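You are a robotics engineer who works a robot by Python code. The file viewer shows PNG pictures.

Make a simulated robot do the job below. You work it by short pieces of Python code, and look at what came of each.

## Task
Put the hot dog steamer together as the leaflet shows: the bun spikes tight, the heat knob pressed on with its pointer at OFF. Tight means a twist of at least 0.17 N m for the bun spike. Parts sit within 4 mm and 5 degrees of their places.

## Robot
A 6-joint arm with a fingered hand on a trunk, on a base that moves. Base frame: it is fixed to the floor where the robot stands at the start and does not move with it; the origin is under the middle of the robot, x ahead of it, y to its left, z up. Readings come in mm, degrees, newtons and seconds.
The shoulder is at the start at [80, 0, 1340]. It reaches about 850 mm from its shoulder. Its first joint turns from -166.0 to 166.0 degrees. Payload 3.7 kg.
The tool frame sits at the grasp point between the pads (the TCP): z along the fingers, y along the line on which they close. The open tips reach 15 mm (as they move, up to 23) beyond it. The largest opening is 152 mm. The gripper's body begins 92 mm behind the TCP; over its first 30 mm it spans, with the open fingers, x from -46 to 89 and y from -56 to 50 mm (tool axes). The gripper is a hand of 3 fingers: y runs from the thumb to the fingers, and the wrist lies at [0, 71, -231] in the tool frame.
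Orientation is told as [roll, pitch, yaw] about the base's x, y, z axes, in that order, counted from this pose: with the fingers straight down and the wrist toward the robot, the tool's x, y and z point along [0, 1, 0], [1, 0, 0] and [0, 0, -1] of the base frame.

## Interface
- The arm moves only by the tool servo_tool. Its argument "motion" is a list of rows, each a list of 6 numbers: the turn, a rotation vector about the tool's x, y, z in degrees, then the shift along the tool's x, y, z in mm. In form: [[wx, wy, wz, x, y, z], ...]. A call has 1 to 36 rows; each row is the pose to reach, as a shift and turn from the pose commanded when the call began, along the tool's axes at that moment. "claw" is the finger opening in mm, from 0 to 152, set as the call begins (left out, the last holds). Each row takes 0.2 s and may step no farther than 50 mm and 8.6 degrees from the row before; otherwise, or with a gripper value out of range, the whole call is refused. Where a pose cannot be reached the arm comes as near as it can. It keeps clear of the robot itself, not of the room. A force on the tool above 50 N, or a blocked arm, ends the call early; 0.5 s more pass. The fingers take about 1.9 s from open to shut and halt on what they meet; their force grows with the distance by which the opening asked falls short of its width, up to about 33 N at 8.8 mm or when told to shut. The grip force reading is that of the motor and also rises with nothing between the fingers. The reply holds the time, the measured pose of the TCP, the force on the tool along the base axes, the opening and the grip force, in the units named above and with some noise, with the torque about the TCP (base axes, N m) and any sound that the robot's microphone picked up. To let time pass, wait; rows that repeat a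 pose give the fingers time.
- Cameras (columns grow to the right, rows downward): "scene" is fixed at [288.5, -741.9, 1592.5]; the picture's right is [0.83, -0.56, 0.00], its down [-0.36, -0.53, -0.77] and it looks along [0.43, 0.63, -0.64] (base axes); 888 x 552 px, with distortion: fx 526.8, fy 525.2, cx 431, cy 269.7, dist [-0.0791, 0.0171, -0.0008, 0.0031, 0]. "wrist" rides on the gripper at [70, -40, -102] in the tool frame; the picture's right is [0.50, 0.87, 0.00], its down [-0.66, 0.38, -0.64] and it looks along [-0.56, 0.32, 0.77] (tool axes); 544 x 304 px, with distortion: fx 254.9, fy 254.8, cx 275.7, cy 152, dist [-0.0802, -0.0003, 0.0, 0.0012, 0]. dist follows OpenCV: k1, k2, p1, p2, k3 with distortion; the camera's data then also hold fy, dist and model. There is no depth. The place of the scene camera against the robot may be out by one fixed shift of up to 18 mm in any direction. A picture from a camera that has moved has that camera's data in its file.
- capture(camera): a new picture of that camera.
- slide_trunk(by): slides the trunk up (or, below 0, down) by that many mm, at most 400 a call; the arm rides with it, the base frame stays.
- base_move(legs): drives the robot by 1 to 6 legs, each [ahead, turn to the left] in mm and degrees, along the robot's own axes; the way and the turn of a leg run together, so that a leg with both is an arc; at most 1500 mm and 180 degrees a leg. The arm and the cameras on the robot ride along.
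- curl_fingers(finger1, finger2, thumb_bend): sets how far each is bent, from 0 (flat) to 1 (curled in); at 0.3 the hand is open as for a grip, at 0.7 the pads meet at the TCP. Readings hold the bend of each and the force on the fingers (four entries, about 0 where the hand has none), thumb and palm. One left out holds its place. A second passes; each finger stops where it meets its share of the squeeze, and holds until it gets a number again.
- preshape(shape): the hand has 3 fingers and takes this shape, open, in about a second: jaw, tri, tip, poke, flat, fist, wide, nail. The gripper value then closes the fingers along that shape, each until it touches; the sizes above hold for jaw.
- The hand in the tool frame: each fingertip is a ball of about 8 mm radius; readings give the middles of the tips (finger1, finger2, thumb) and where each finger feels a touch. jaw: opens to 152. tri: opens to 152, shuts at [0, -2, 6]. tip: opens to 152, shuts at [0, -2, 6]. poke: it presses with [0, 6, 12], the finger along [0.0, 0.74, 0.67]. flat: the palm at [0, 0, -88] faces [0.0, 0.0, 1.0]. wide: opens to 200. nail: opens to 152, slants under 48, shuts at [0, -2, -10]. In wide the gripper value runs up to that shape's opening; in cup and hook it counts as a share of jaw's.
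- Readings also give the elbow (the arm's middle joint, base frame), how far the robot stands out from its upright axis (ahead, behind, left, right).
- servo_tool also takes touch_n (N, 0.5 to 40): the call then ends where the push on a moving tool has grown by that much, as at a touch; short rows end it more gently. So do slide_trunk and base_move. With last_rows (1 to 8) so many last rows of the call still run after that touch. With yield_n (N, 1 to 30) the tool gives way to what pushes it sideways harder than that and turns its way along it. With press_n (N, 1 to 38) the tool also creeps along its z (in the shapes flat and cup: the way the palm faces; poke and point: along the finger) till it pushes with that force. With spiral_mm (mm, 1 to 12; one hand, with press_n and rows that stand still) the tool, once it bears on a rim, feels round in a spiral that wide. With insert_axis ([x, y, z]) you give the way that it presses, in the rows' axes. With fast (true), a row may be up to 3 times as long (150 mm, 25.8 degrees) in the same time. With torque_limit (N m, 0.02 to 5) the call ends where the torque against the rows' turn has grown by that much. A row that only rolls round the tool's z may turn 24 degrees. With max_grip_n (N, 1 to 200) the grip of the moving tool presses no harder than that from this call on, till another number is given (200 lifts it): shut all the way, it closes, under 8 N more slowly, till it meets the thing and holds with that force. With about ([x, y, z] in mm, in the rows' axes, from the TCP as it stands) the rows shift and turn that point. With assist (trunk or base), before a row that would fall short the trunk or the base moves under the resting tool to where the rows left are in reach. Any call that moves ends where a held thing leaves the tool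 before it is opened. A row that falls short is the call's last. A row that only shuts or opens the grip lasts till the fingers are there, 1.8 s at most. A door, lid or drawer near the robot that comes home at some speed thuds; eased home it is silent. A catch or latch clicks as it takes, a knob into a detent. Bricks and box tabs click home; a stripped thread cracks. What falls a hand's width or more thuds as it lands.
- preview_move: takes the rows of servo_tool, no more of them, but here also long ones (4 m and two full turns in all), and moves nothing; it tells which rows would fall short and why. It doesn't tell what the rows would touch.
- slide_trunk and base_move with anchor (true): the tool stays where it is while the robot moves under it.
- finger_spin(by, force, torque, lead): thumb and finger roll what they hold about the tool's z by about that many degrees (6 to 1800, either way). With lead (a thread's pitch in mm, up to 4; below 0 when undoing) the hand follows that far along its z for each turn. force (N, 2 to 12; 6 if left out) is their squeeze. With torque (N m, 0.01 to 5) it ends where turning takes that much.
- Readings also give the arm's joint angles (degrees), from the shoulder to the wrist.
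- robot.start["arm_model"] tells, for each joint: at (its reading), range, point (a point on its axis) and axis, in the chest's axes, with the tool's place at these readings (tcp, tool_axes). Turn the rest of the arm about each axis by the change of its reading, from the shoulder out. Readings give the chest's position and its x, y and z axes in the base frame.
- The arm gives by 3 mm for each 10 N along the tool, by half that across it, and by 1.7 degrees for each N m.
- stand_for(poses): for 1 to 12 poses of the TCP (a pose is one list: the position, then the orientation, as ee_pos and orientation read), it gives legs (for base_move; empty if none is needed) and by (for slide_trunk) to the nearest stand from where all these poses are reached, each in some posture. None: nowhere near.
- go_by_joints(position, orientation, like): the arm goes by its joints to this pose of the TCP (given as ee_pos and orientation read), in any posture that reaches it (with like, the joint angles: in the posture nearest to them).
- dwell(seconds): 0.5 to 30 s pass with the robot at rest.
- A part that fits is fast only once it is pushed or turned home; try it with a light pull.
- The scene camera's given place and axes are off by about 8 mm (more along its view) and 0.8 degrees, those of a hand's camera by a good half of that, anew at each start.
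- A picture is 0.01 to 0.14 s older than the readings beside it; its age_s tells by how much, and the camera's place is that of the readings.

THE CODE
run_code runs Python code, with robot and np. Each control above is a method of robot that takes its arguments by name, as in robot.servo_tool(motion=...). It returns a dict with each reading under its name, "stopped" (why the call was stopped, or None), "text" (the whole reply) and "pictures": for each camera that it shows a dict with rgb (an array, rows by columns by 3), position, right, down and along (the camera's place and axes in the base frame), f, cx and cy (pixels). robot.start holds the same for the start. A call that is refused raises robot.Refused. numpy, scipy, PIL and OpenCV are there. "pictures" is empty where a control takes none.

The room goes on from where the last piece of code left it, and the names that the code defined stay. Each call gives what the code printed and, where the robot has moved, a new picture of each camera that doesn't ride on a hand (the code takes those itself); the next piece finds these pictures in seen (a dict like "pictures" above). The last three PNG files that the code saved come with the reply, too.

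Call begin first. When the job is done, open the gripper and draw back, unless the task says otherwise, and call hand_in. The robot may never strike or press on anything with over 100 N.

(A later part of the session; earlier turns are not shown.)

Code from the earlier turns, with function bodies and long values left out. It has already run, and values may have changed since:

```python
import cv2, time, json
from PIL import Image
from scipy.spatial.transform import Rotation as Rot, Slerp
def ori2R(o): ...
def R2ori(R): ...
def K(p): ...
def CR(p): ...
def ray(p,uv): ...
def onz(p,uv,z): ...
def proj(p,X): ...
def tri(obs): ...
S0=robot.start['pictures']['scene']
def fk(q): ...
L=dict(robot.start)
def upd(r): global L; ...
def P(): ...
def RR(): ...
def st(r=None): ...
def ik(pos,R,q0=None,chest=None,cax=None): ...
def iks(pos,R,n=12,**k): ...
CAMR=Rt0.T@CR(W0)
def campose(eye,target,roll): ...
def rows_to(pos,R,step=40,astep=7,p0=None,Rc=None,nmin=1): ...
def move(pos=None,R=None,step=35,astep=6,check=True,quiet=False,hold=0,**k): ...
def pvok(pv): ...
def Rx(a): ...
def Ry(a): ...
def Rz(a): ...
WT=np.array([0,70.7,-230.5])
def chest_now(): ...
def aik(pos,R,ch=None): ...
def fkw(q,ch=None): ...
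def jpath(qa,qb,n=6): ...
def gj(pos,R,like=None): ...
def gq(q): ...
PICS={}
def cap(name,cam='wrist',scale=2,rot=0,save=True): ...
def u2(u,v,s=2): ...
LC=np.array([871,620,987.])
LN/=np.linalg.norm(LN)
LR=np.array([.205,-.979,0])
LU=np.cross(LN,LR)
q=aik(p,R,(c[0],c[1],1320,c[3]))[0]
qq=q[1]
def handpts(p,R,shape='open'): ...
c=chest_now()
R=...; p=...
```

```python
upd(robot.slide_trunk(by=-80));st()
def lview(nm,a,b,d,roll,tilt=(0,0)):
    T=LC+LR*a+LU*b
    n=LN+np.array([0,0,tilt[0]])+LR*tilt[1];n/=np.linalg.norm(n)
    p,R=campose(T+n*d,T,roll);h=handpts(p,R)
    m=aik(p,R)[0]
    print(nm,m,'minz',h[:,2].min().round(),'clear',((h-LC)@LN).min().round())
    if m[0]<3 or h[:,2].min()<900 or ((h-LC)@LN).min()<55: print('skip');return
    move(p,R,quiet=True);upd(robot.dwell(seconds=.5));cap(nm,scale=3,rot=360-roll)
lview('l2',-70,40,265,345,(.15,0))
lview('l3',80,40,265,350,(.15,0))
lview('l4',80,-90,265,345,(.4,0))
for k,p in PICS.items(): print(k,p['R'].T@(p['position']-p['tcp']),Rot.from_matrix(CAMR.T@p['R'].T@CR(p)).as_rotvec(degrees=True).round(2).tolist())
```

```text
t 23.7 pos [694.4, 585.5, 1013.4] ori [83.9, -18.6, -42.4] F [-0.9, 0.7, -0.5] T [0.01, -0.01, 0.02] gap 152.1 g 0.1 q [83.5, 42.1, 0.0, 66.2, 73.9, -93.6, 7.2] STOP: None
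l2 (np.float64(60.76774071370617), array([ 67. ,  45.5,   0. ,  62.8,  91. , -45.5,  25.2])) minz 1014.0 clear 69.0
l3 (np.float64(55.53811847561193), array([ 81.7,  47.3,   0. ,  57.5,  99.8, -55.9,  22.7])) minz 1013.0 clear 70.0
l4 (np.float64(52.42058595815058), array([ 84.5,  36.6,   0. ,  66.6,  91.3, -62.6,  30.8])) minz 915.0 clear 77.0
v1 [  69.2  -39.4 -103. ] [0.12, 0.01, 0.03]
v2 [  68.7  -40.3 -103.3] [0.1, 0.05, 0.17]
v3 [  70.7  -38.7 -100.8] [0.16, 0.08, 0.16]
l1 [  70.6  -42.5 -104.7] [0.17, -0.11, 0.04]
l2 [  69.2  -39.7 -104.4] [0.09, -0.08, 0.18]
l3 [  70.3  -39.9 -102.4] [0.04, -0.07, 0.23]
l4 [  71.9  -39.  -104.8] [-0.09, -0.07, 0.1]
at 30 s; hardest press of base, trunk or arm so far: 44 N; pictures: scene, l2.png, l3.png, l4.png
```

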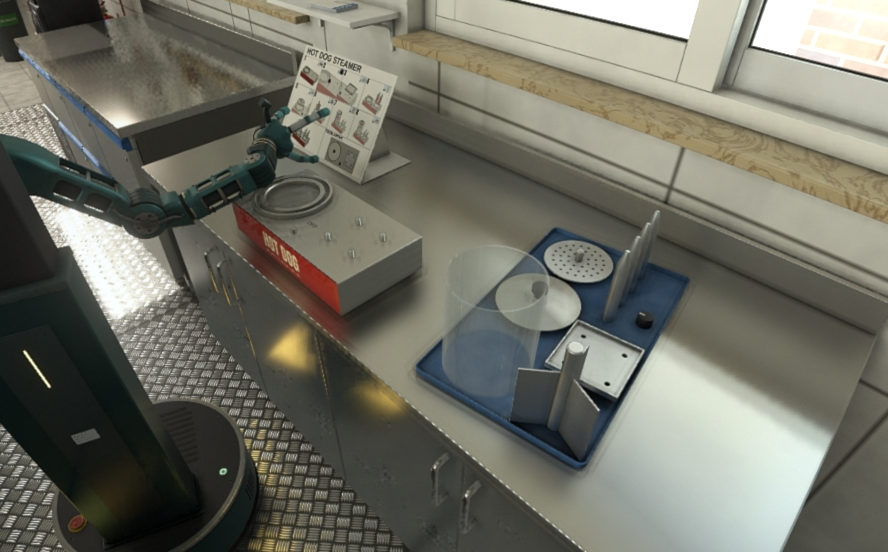

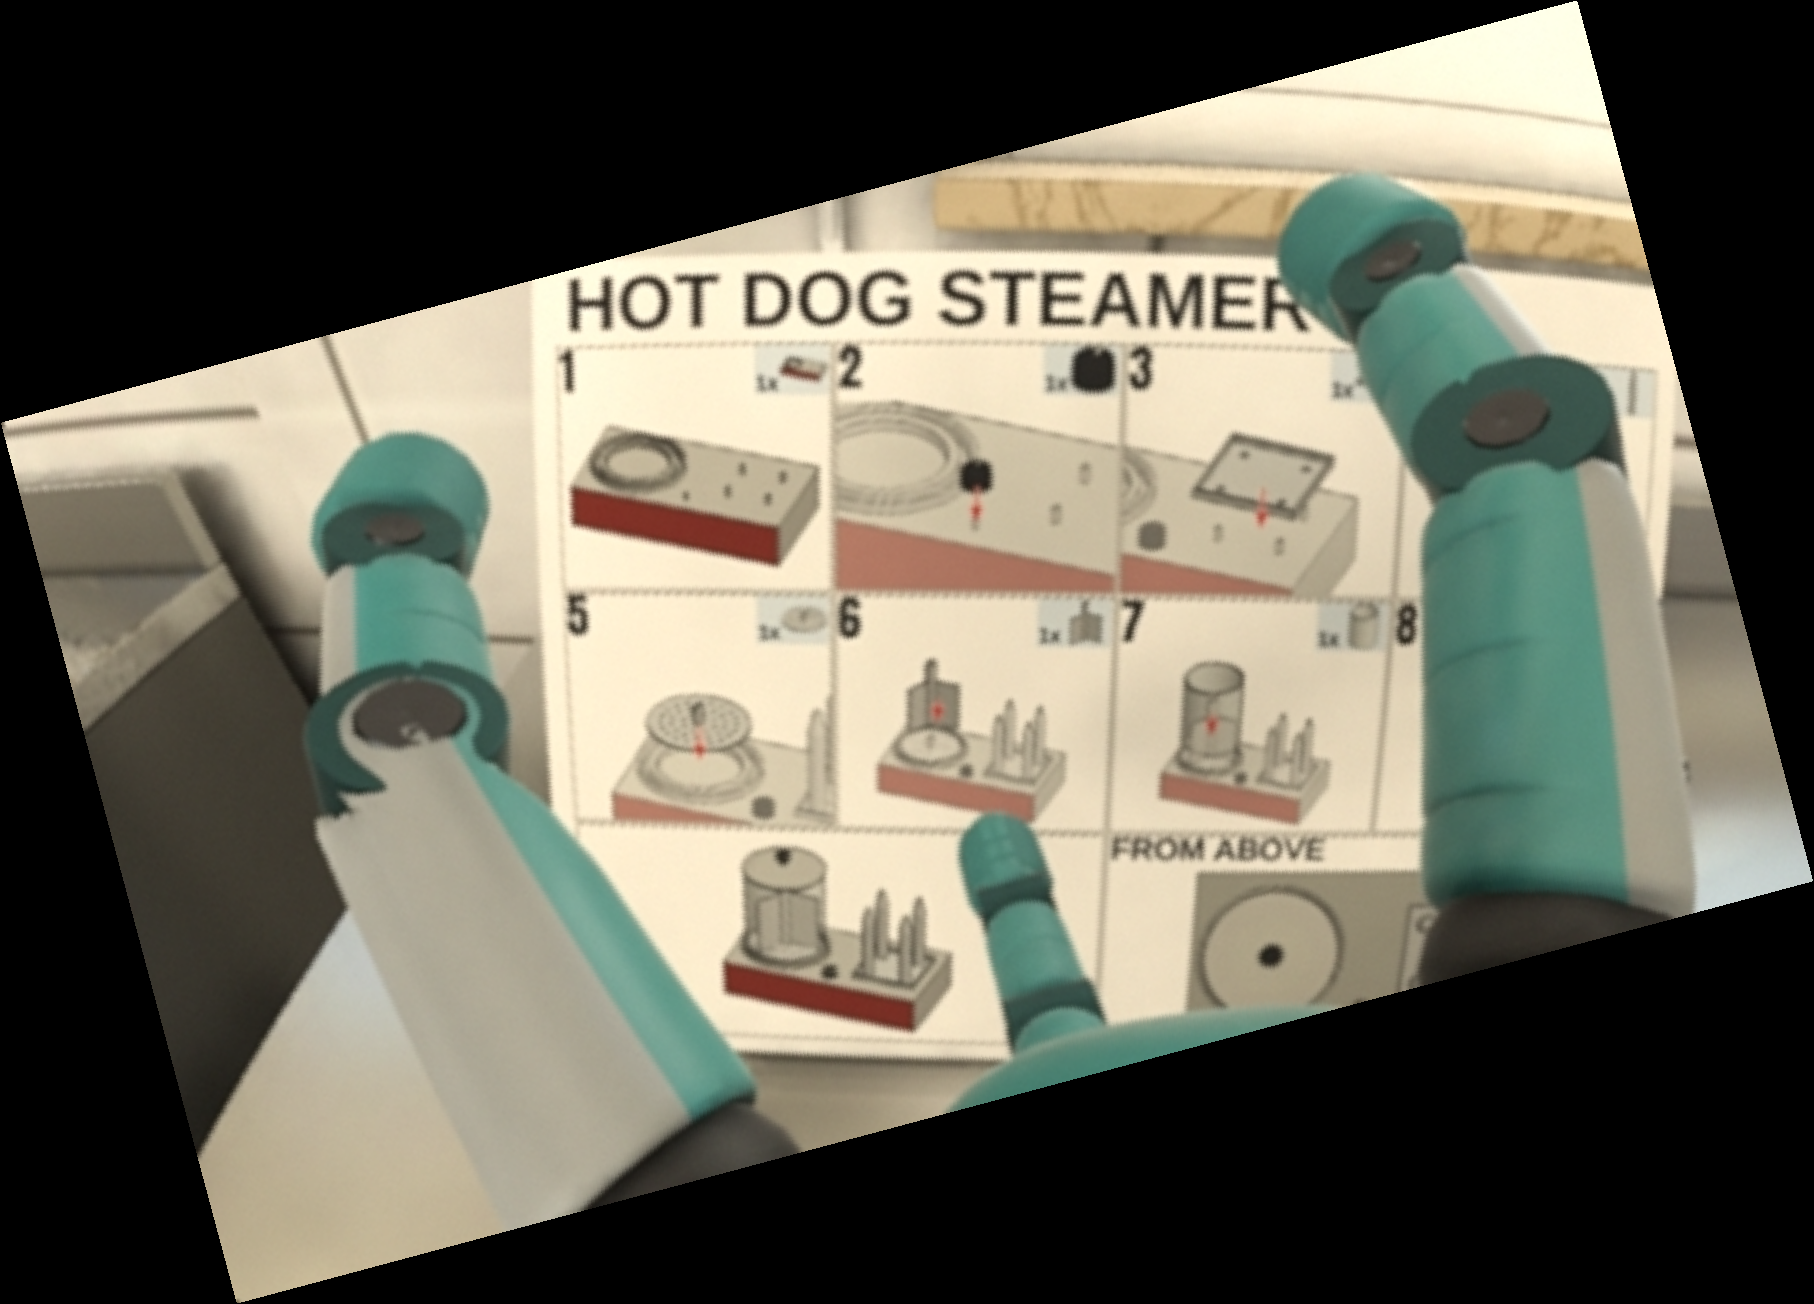

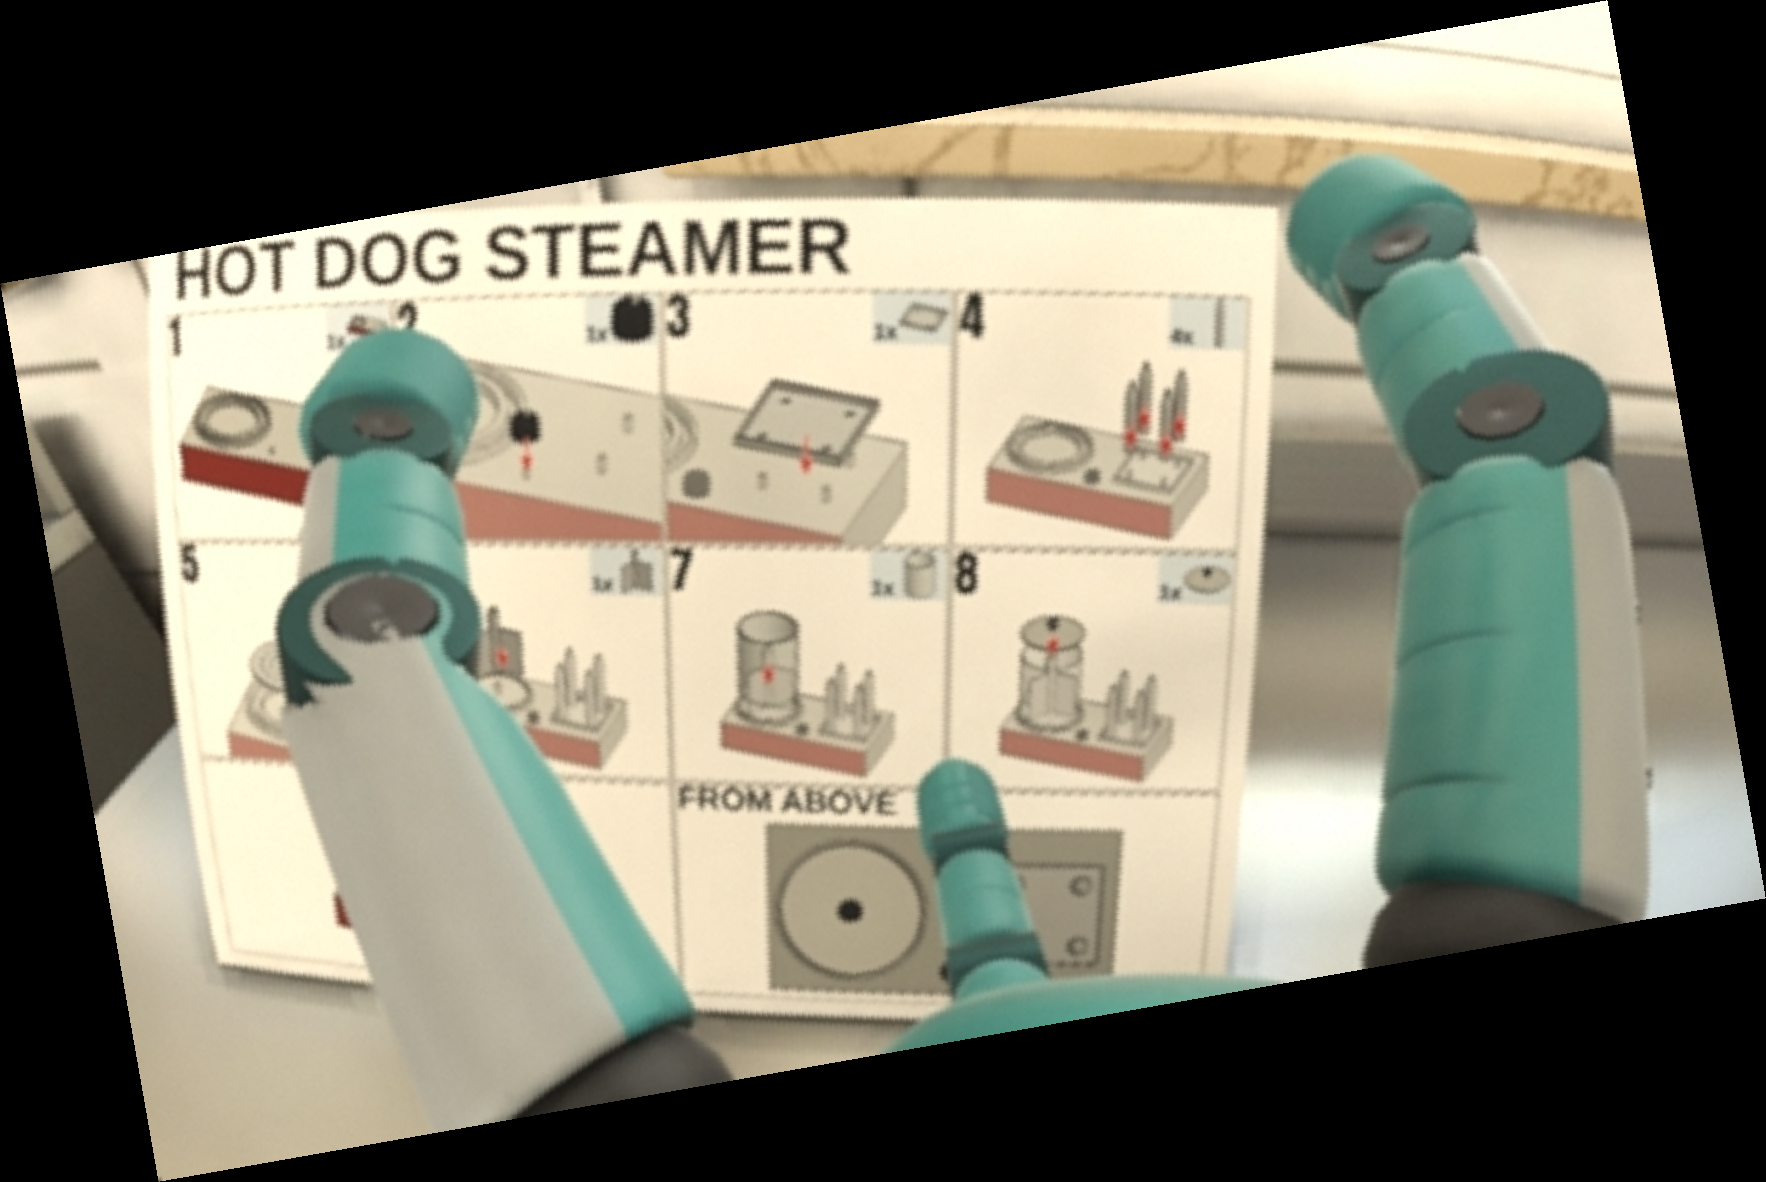

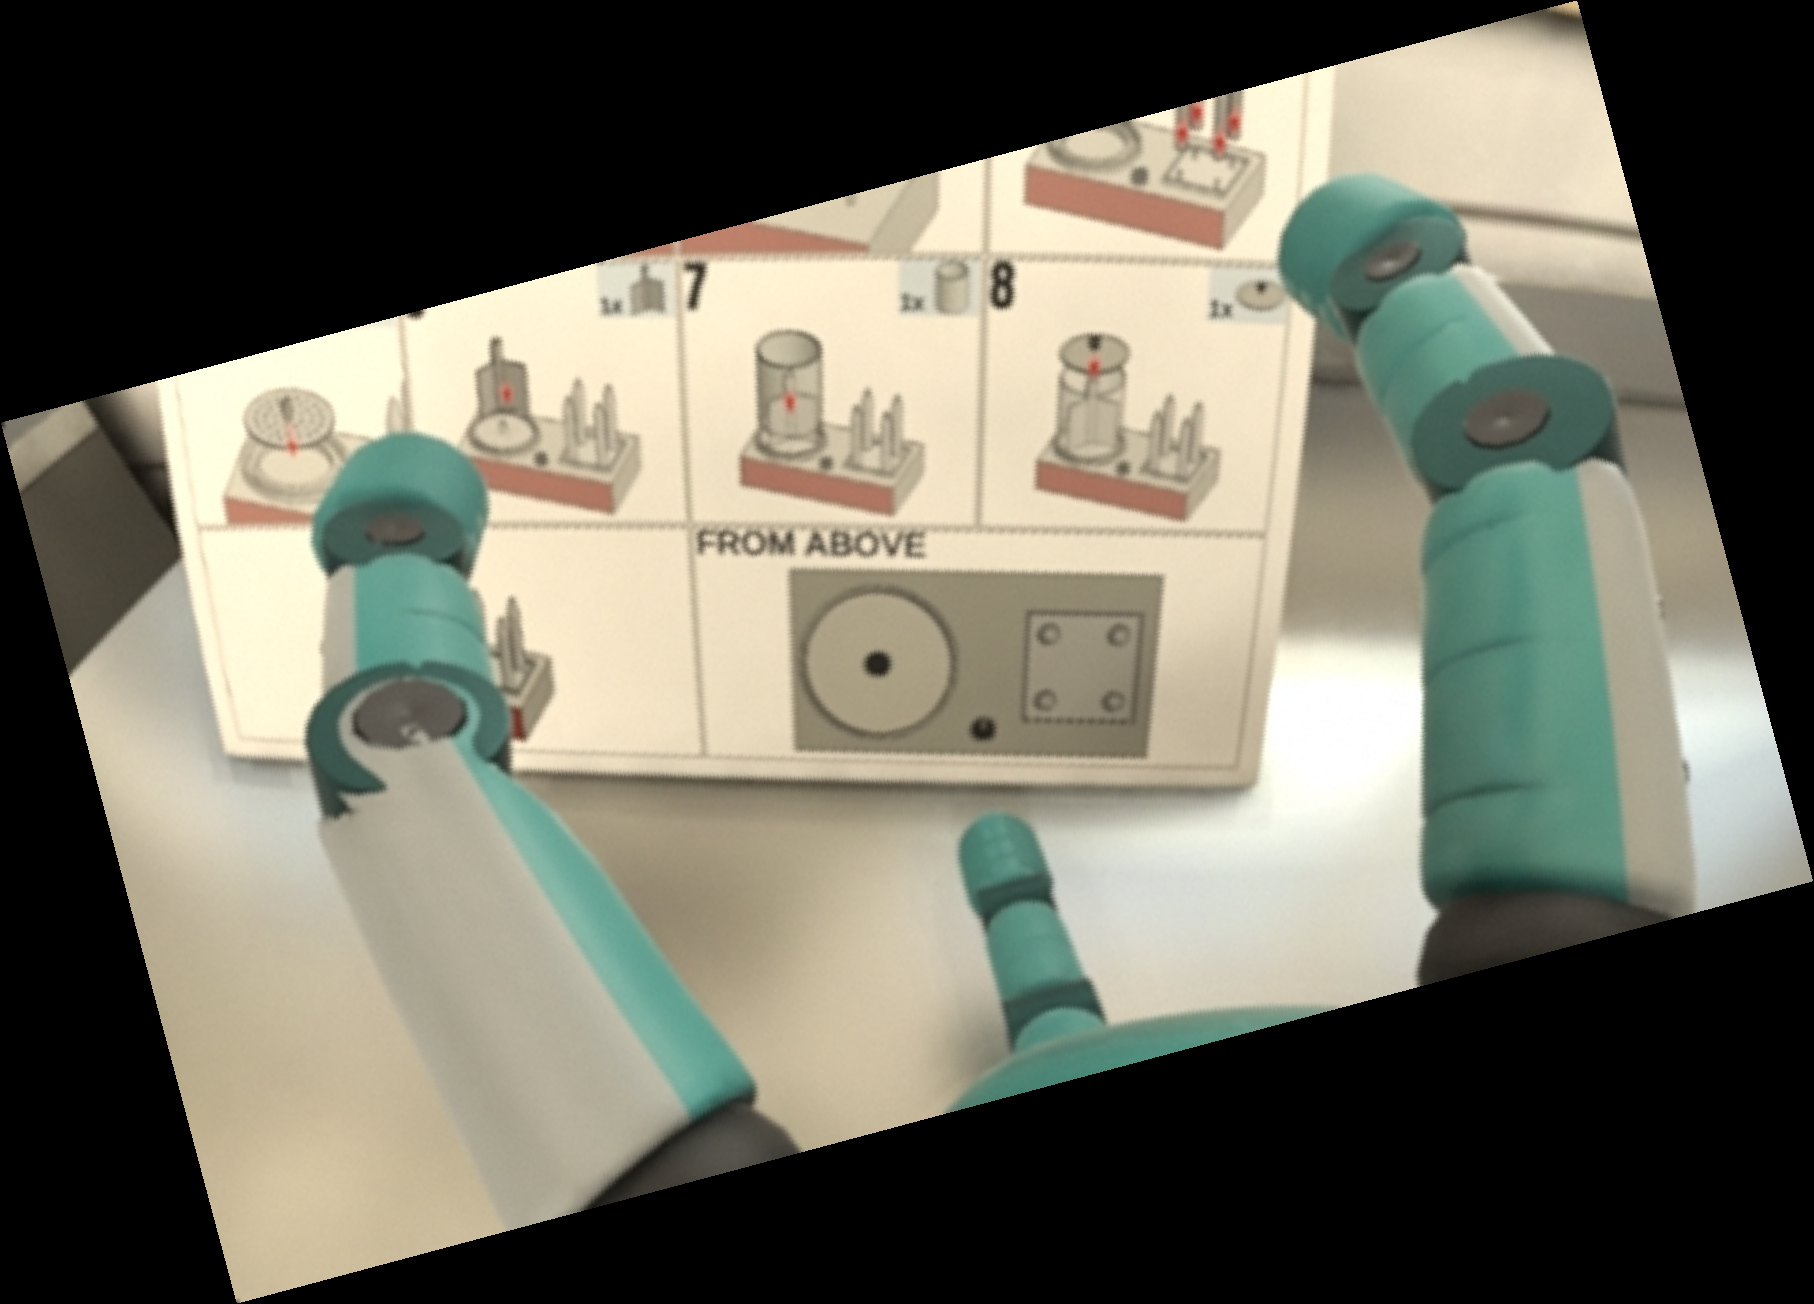

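```python
print(L['text'])
p,Rm,pts=fkw(L['joint angles']);print(p,np.array(pts))
for n in ('l1','l2','l3','l4'):
    pp=PICS[n];print(n,'wrist',pp['tcp']+pp['R']@WT)
for n,uv in dict(FL=(232,200),FR=(338,284),BR=(422,237),BL=(308,168),ring=(293,195)).items(): print(n,onz(S0,uv,930))
a=S0['rgb'][130:330,120:440];b=seen['scene']['rgb'][130:330,120:440]
Image.fromarray(np.vstack([a,b])).resize((1120,1400),Image.LANCZOS).save('a.png')
```

```text
t: 30.0
ee_pos: [754.4, 517.7, 1020.9]
orientation: [84.5, 19.2, -70.3]
wrist_force: [0.2, -0.5, -0.1]
mean force: [0.21, -0.26, 0.49]
wrist_torque: [-0.02, 0.0, 0.0]
finger_gap: 152.1
grasp_force: 0.0
shape: jaw
bend: [0.3, 0.3, 0.3]
finger forces: [0.0, 0.1, 0.0, 0.1, 0.0, 0.0]
fingertips: [[73.2, 42.0, 5.2], [-72.4, 42.1, 6.2], [-0.8, -84.0, 5.1]]
joint angles: [84.4, 37.4, 0.0, 66.5, 91.9, -62.6, 30.0]
elbow: [303.0, 388.4, 990.6]
the forearm leant on something, up to 44 N
trunk travel left (down, up): [-601.0, 239.0]
robot x, y, heading: [54.9, 326.1, 80.3]
stands out: [392.0, 268.0, 304.0, 711.0]
chest position: [51.9, 326.4, 1239.5]
chest axes: [[0.1698, 0.9855, 0.0001], [-0.9855, 0.1698, -0.0032], [-0.0031, 0.0004, 1.0]]
hardest press of base, trunk or arm so far: 44 N
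[ 752.2  516.6 1020.1] [[  65.3  405.3 1337.8]
 [  65.3  405.3 1239.6]
 [ 127.3  400.7 1158.3]
 [ 299.8  388.2  989.8]
 [ 389.2  381.6  975.9]
 [ 561.5  369.  1018.7]
 [ 596.7  428.7 1028.4]]
l1 wrist [ 584.   375.4 1138.3]
l2 wrist [ 582.2  526.5 1074.6]
l3 wrist [ 606.3  389.7 1067.1]
l4 wrist [ 563.3  370.7 1018.5]
FL [487.6 386.8 930. ]
FR [562.3 -25.8 930. ]
BR [777.2   9.5 930. ]
BL [700.1 424.2 930. ]
ring [616.7 323.3 930. ]
at 30 s; hardest press of base, trunk or arm so far: 44 N; pictures: a.png
```

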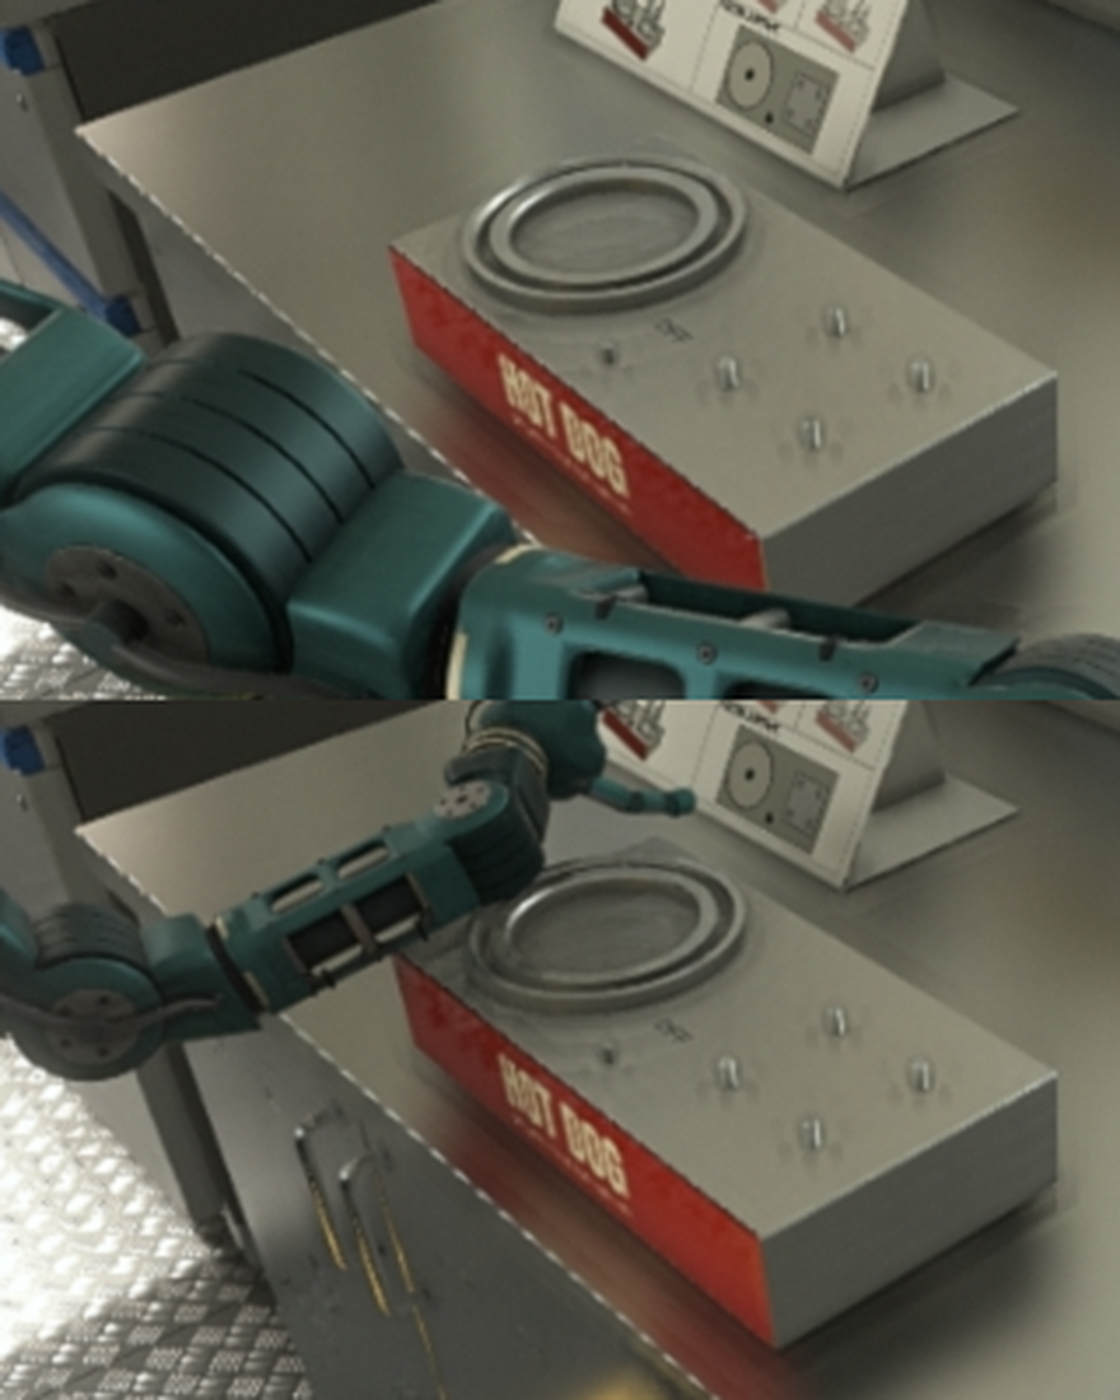

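```python
upd(robot.slide_trunk(by=200));st()
def st(r=None):
    r=r or L
    print('t',r['t'],'pos',r['ee_pos'],'ori',r['orientation'],'F',r['wrist_force'],'T',r['wrist_torque'],'gap',r['finger_gap'],'g',r['grasp_force'],'q',r['joint angles'],'STOP:' ,r['stopped'])
    ex=[l for l in r['text'].split('\n') if not any(l.startswith(k) for k in ('t:','ee_pos','orientation','wrist_force','wrist_torque','finger_gap','grasp_force','shape','bend','finger forces','fingertips','joint angles','elbow','trunk travel','robot x','stands out','chest ','hardest press of base, trunk or arm so far: 44 N','joints allow'))]
    if ex: print('   ',ex)
def upd(r):
    global L
    if 'ee_pos' in r: L=r
    if 'leant' in r['text'] or 'bump' in r['text']: print('!!!!',[l for l in r['text'].split('\n') if 'leant' in l or 'bump' in l])
    return r
upd(robot.dwell(seconds=.5));st()
cap('l5',scale=2,rot=15)
```

```text
t 33.0 pos [754.9, 516.6, 1208.3] ori [83.1, 19.8, -70.7] F [-0.8, 0.3, -0.3] T [0.01, -0.03, -0.01] gap 152.1 g 0.0 q [84.5, 36.8, 0.0, 66.1, 91.8, -62.6, 30.3] STOP: None
    ['the forearm leant on something, up to 44 N', 'hardest press of base, trunk or arm so far: 44 N']
t 33.5 pos [754.7, 516.3, 1208.8] ori [83.1, 19.8, -70.7] F [0.3, -0.3, -0.1] T [0.0, 0.0, -0.02] gap 152.1 g 0.1 q [84.5, 36.8, 0.0, 66.1, 91.8, -62.6, 30.3] STOP: None
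    ['mean force: [-0.64, -0.13, -0.03]']
at 34 s; hardest press of base, trunk or arm so far: 44 N; pictures: scene, l5.png
```

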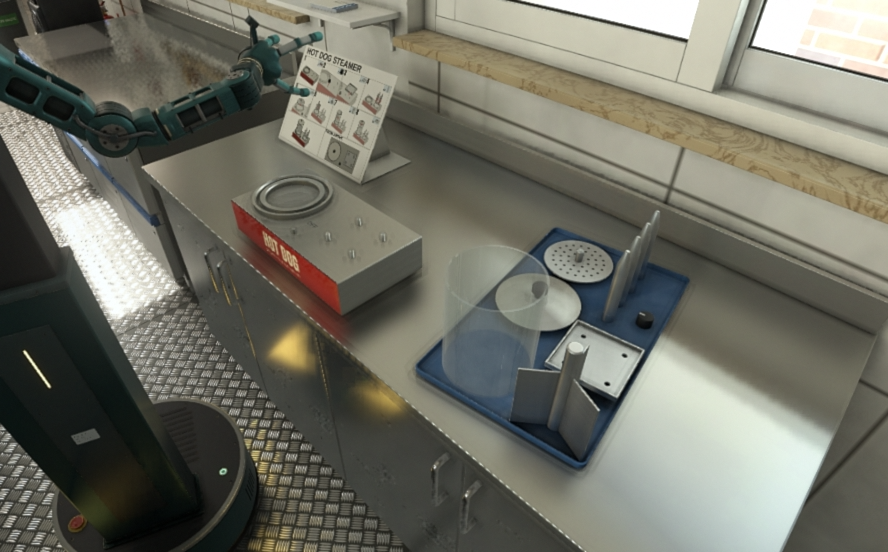

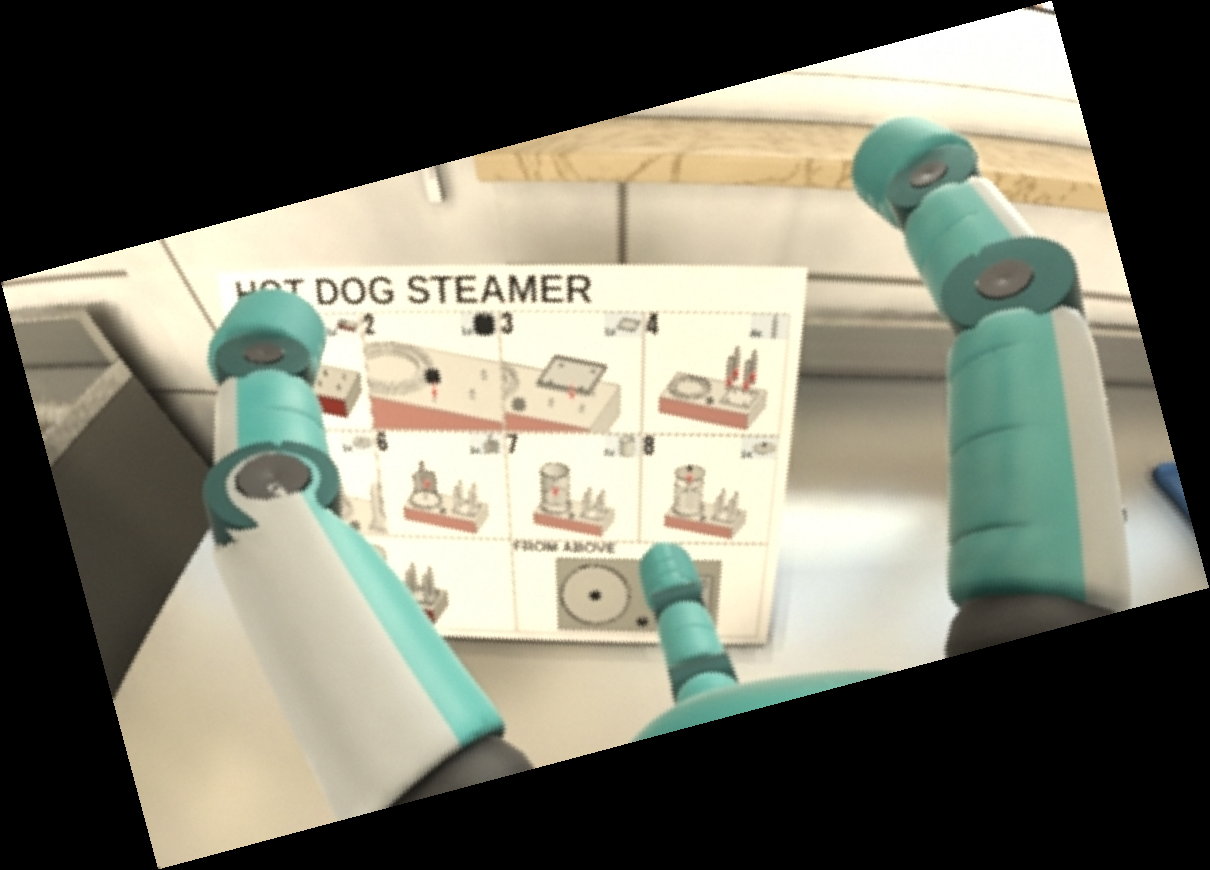

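```python
A=[];B=[]
for i in range(8):
    r=upd(robot.dwell(seconds=.5));p=robot.capture(camera='wrist')['pictures']['wrist']
    print(r['ee_pos'],r['orientation'],p['position'],r['chest position'],r['robot x, y, heading'],np.round(p['along'],4).tolist(),r['joint angles'])
def rect(p,origin,ex,ey,w,h,s=4):
    xs,ys=np.meshgrid((np.arange(int(w*s))+.5)/s,(np.arange(int(h*s))+.5)/s)
    X=np.array(origin)+xs[...,None]*np.array(ex)+ys[...,None]*np.array(ey)
    c=(X.reshape(-1,3)-p['position'])@CR(p);x=c[:,0]/c[:,2];y=c[:,1]/c[:,2];r2=x*x+y*y
    k1,k2,p1,p2,k3=p['dist'];f=1+k1*r2+k2*r2*r2
    u=p['f']*(x*f+2*p1*x*y+p2*(r2+2*x*x))+p['cx'];v=p['fy']*(y*f+p1*(r2+2*y*y)+2*p2*x*y)+p['cy']
    bad=(c[:,2]<=0)|(r2>3);u[bad]=-10;v[bad]=-10
    return cv2.remap(p['rgb'],u.reshape(xs.shape).astype('f'),v.reshape(xs.shape).astype('f'),cv2.INTER_CUBIC)
Image.fromarray(rect(PICS['l4'],LC-LR*10-LU*40,LR,-LU,230,130,5)).save('a.png')
Image.fromarray(rect(PICS['l2'],LC-LR*210+LU*140,LR,-LU,320,300,4)).save('b.png')
```

```text
[755.1, 515.5, 1208.2] [83.1, 19.8, -70.7] [ 662.2  493.4 1299.8] [57.0, 325.6, 1438.0] [54.9, 326.0, 80.3] [0.681, 0.1489, -0.717] [84.5, 36.8, 0.0, 66.1, 91.8, -62.6, 30.3]
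[755.1, 515.5, 1208.2] [83.1, 19.8, -70.7] [ 662.2  493.4 1299.8] [57.0, 325.6, 1438.0] [54.9, 326.0, 80.3] [0.681, 0.1489, -0.7171] [84.5, 36.8, 0.0, 66.1, 91.8, -62.6, 30.3]
[755.1, 515.5, 1208.2] [83.1, 19.8, -70.7] [ 662.2  493.4 1299.8] [57.0, 325.6, 1438.0] [54.9, 326.0, 80.3] [0.681, 0.1489, -0.7171] [84.5, 36.8, 0.0, 66.1, 91.8, -62.6, 30.3]
[755.1, 515.5, 1208.2] [83.1, 19.8, -70.7] [ 662.2  493.4 1299.8] [57.1, 325.6, 1438.0] [54.9, 326.0, 80.3] [0.681, 0.1489, -0.7171] [84.5, 36.8, 0.0, 66.1, 91.8, -62.6, 30.3]
[755.1, 515.5, 1208.2] [83.1, 19.8, -70.7] [ 662.2  493.4 1299.8] [57.1, 325.6, 1438.0] [54.9, 326.0, 80.3] [0.681, 0.1489, -0.7171] [84.5, 36.8, 0.0, 66.1, 91.8, -62.6, 30.3]
[755.1, 515.5, 1208.2] [83.1, 19.8, -70.7] [ 662.2  493.4 1299.8] [57.0, 325.6, 1438.0] [54.9, 326.0, 80.3] [0.681, 0.1489, -0.7171] [84.5, 36.8, 0.0, 66.1, 91.8, -62.6, 30.3]
[755.1, 515.5, 1208.2] [83.1, 19.8, -70.7] [ 662.2  493.4 1299.8] [57.0, 325.6, 1438.0] [54.9, 326.0, 80.3] [0.681, 0.1489, -0.7171] [84.5, 36.8, 0.0, 66.1, 91.8, -62.6, 30.3]
[755.1, 515.5, 1208.2] [83.1, 19.8, -70.7] [ 662.2  493.4 1299.8] [57.0, 325.6, 1438.0] [54.9, 326.0, 80.3] [0.681, 0.1489, -0.7171] [84.5, 36.8, 0.0, 66.1, 91.8, -62.6, 30.3]
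at 38 s; hardest press of base, trunk or arm so far: 44 N; pictures: scene, a.png, b.png
```

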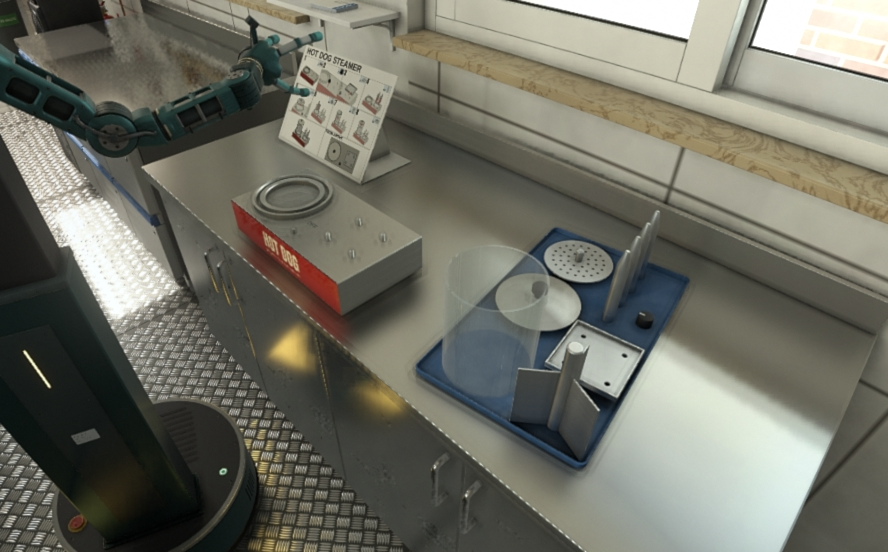

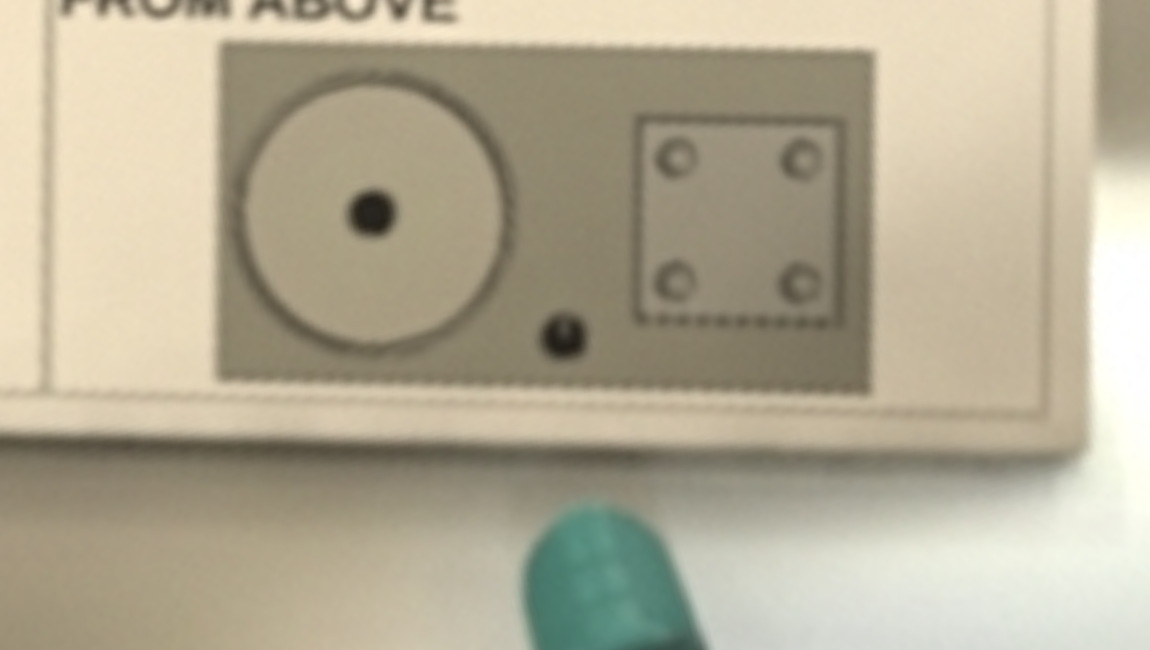

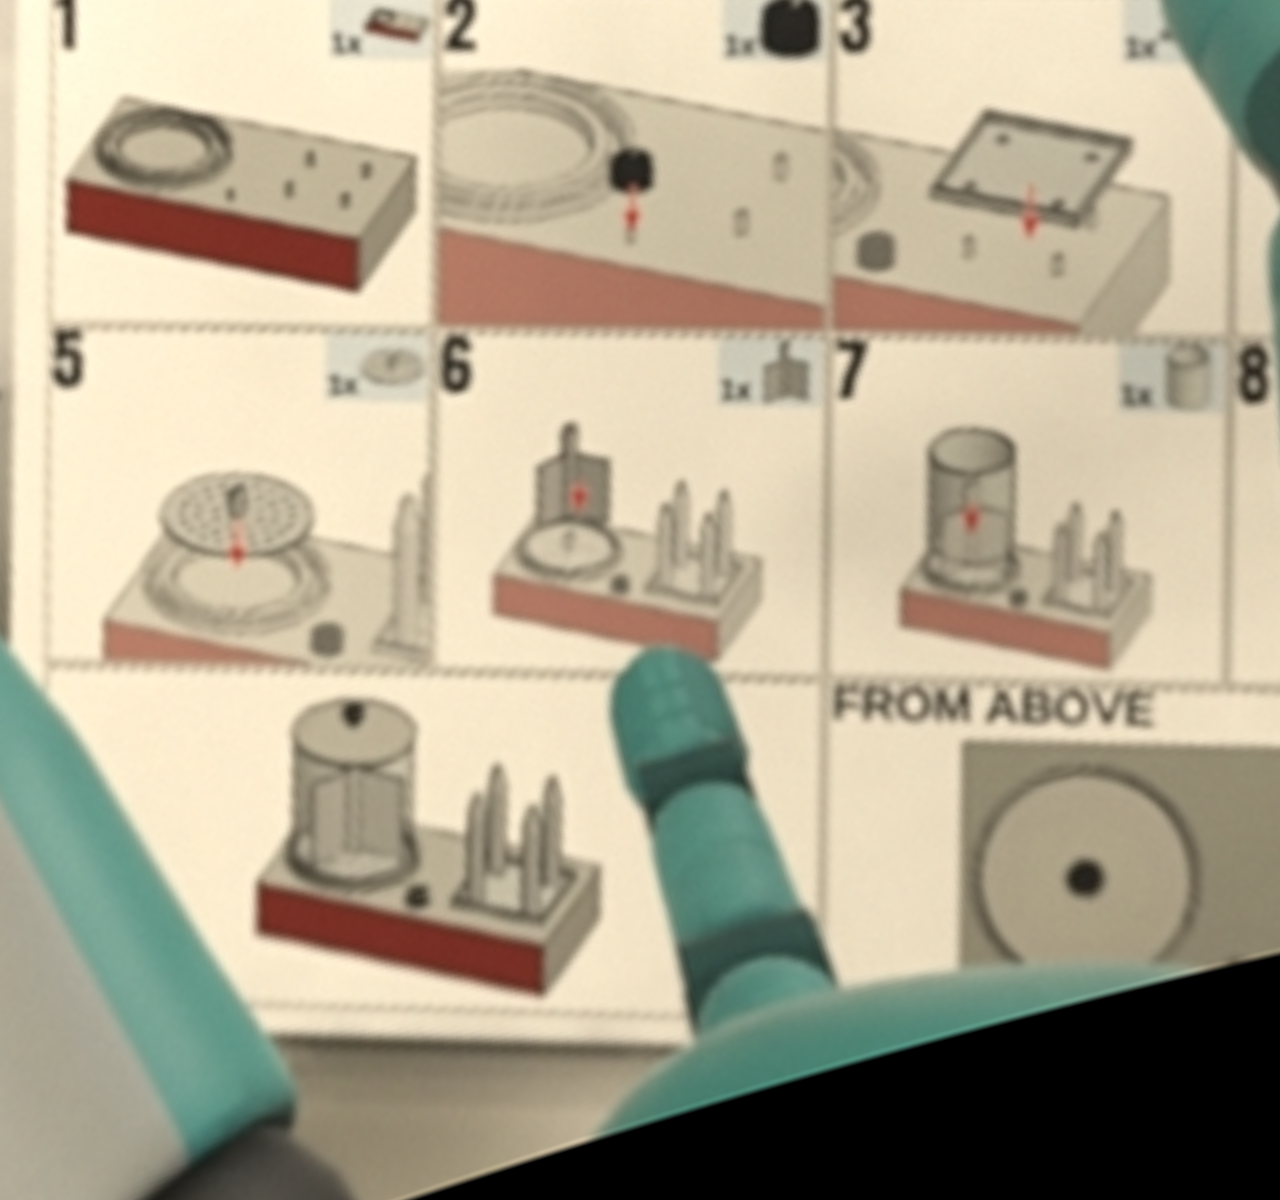

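```python
def ztop(p,uv,xy):
    d=ray(p,uv);o=np.array(p['position']);t=((np.array(xy)-o[:2])@d[:2])/(d[:2]@d[:2]);return o+d*t
def c_b(u,v): return np.array([420+(u+.5)/3.5-.5,190+(v+.5)/3.5-.5])
for n,b,t in (('glass',(243,607),(272,308)),('div',(472,825),(546,553)),('sp1',(660,450),(726,215)),('sp2',(698,397),(765,163)),('sp3',(735,350),(800,118)),('sp4',(769,303),(831,75)),('knob',(785,465),(789,442)),('lid',(414,392),(420,342)),('perf',(556,250),(561,213))):
    B=onz(S0,c_b(*b),855);print(n,B,ztop(S0,c_b(*t),B[:2]))
print(onz(S0,[c_b(*x) for x in [(557,457),(784,562),(690,728),(439,603)]],865))
CY=10.07
def uv_(X): X=np.array(X,float);return X@Rz(CY)
def xy_(U): return np.array(U,float)@Rz(CY).T
def sd_box(X,lo,hi):
    U=uv_(X);d=np.maximum(np.array(lo)-U,U-np.array(hi));return np.linalg.norm(np.maximum(d,0),axis=-1)+np.minimum(d.max(-1),0)
def sd_cyl(X,c,r,top):
    d=np.stack([np.linalg.norm(X[...,:2]-np.array(c)[:2],axis=-1)-r,X[...,2]-top],-1);return np.linalg.norm(np.maximum(d,0),axis=-1)+np.minimum(d.max(-1),0)
OBS=dict(counter=('b',[480,-950,0],[1400,2000,862]),wall=('b',[1170,-2000,0],[1500,2000,3000]),steamer=('b',[540,-130,0],[775,305,955]),
 leaf1=('b',[880,240,0],[1150,670,950]),leaf2=('b',[930,240,0],[1150,670,1040]),leaf3=('b',[985,240,0],[1150,670,1135]),shelf=('b',[1000,600,1100],[1300,2000,1300]),
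 glass=('c',[728,-293],85,1075),div=('c',[722,-456],75,1050),sp1=('c',[992,-340],15,1020),sp2=('c',[1040,-328],15,1020),sp3=('c',[1086,-320],15,1020),sp4=('c',[1135,-310],15,1020),lid=('c',[900,-230],90,905))
def armsph(q,ch=None,fingers=True):
    p,R,pts=fkw(q,ch);sh,el,f0,wr=pts[1],pts[3],pts[4],pts[5];S=[]
    for a,b,r0,r1,nm in ((sh,el,70,70,'upper'),(f0,wr,66,58,'fore'),(wr,p+R@[0,0,-135],55,58,'hand')):
        for t in np.linspace(0,1,7): S.append((a+(b-a)*t,r0+(r1-r0)*t,nm))
    S.append((p+R@[72,-42,-112],26,'cam'));S.append((p+R@[50,-30,-125],26,'cam'))
    if fingers:
        for t in ([73,42,6],[-73,42,6],[0,-84,6],[55,35,-45],[-55,35,-45],[0,-65,-45]): S.append((p+R@t,15,'finger'))
    return S
def clear(q,ch=None,fingers=True,skip=()):
    S=armsph(q,ch,fingers);X=np.array([s[0] for s in S]);r=np.array([s[1] for s in S]);best=(1e9,)
    for n,o in OBS.items():
        if n in skip: continue
        d=(sd_box(X,o[1],o[2]) if o[0]=='b' else sd_cyl(X,*o[1:]))-r;i=d.argmin()
        if d[i]<best[0]: best=(round(float(d[i])),S[i][2],n)
    return best
print('l4 pose',clear([84.4,37.4,0,66.5,91.9,-62.6,30],(52,326,1239.5,80.3)),'now',clear(L['joint angles']))
def nearik(p,R,q0,ch=None):
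    s=aik(p,R,ch)
    if s[0][0]<=-50 and not s[0][1].any(): return s[0]
    return min(s,key=lambda x:np.abs(x[1]-q0).sum()+(0 if x[1][3]>12 else 25))
def pathcheck(pos,R,fingers=True,skip=(),p0=None,Rc=None,q0=None,ch=None):
    p0=P() if p0 is None else p0;Rc=RR() if Rc is None else Rc;q=np.array(L['joint angles'] if q0 is None else q0);wm=(1e9,);wc=(1e9,)
    for row in rows_to(pos,R,20,4,p0,Rc):
        m,q=nearik(p0+Rc@row[3:],Rc@Rot.from_rotvec(row[:3],degrees=True).as_matrix(),q,ch)
        if m<wm[0]: wm=(round(float(m),1),q)
        if q.any():
            c=clear(q,ch,fingers,skip)
            if c[0]<wc[0]: wc=c
    return wm,wc
def jclear(qa,qb,ch=None,fingers=True,skip=()):
    return min((clear(np.array(qa)+(np.array(qb)-np.array(qa))*t,ch,fingers,skip) for t in np.linspace(0,1,25)),key=lambda c:c[0])
def move(pos=None,R=None,step=35,astep=6,quiet=False,hold=0,fingers=True,skip=(),minc=12,**k):
    pos=P() if pos is None else np.array(pos,float)
    R=RR() if R is None else (ori2R(R) if np.ndim(R)==1 else R)
    wm,wc=pathcheck(pos,R,fingers,skip)
    if wc[0]<minc: raise RuntimeError('clearance %s'%(wc,))
    while True:
        rows=rows_to(pos,R,step,astep)
        more=len(rows)>36-hold
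        rows=rows[:36-hold]
        pv=robot.preview_move(motion=rows)
        if 'every row is in reach' not in pv['text']:
            print('PREVIEW:',pv['text'],wm);raise RuntimeError('falls short')
        if not more: rows=rows+[rows[-1]]*hold
        r=upd(robot.servo_tool(motion=rows,**k))
        if r['stopped'] or not more: break
    if not quiet or r['stopped']: st(r)
    return r
def gq(q,minc=30,**k):
    c=jclear(L['joint angles'],q,**k)
    if c[0]<minc: raise RuntimeError('clearance %s'%(c,))
    p,Rm,_=fkw(q);return gj(p,Rm,q)
def trunk(z,fingers=True,skip=()):
    c=chest_now();w=min((clear(L['joint angles'],(c[0],c[1],zz,c[3]),fingers,skip) for zz in np.linspace(c[2],z,8)[1:]),key=lambda c:c[0])
    if z<c[2] and w[0]<20: raise RuntimeError('clearance %s'%(w,))
    upd(robot.slide_trunk(by=float(z-c[2])));st()
```

```text
glass [ 721.3 -292.   855. ] [ 720.  -290.7 1058.9]
div [ 726.2 -454.2  855. ] [ 726.1 -454.  1044.4]
sp1 [ 987.2 -336.7  855. ] [ 985.8 -334.3 1022.7]
sp2 [1039.2 -319.8  855. ] [1037.6 -317.  1023.4]
sp3 [1090.  -305.1  855. ] [1087.6 -300.7 1023.3]
sp4 [1142.4 -288.4  855. ] [1139.2 -282.4 1022. ]
knob [1036.4 -385.2  855. ] [1035.5 -383.1  872.1]
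lid [ 905.1 -222.6  855. ] [ 904.  -221.3  893.8]
perf [1070.9 -176.7  855. ] [1069.7 -175.   884.4]
[[ 926.2 -313.2  865. ]
 [ 968.  -436.   865. ]
 [ 844.6 -478.9  865. ]
 [ 799.4 -352.7  865. ]]
l4 pose (-19, 'fore', 'steamer') now (114, 'finger', 'leaf2')
at 38 s; hardest press of base, trunk or arm so far: 44 N; pictures: none, as the robot has not moved
```

```python
PICS['S0']=dict(seen['scene']);
O=LC-LR*230+LU*180
ims=[rect(PICS[n],O,LR,-LU,460,360,1) for n in ('l1','l2','l3','l4','l5','v3')]+[rect(S0,O,LR,-LU,460,360,1)]
ims+= [np.zeros_like(ims[0])]*2
Image.fromarray(np.vstack([np.hstack(ims[i*3:i*3+3]) for i in range(3)])).save('a.png')
# finger mask for the open jaw
M=np.zeros((304,544),np.uint8)
for poly in ([(85,60),(100,32),(140,32),(156,55),(150,90),(145,150),(160,180),(200,290),(210,304),(80,304),(60,150),(68,115)],[(420,55),(440,32),(475,36),(492,60),(505,105),(527,120),(525,304),(400,304),(415,260),(440,150),(438,100)],[(266,225),(275,206),(295,206),(304,225),(308,285),(350,290),(400,304),(235,304),(266,285)]):
    cv2.fillPoly(M,[np.array(poly)],255)
FM=M>0
t=PICS['l2']['rgb'].copy();t[FM]//=2;Image.fromarray(t).save('b.png')
```

```text
at 38 s; hardest press of base, trunk or arm so far: 44 N; pictures: a.png, b.png
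```

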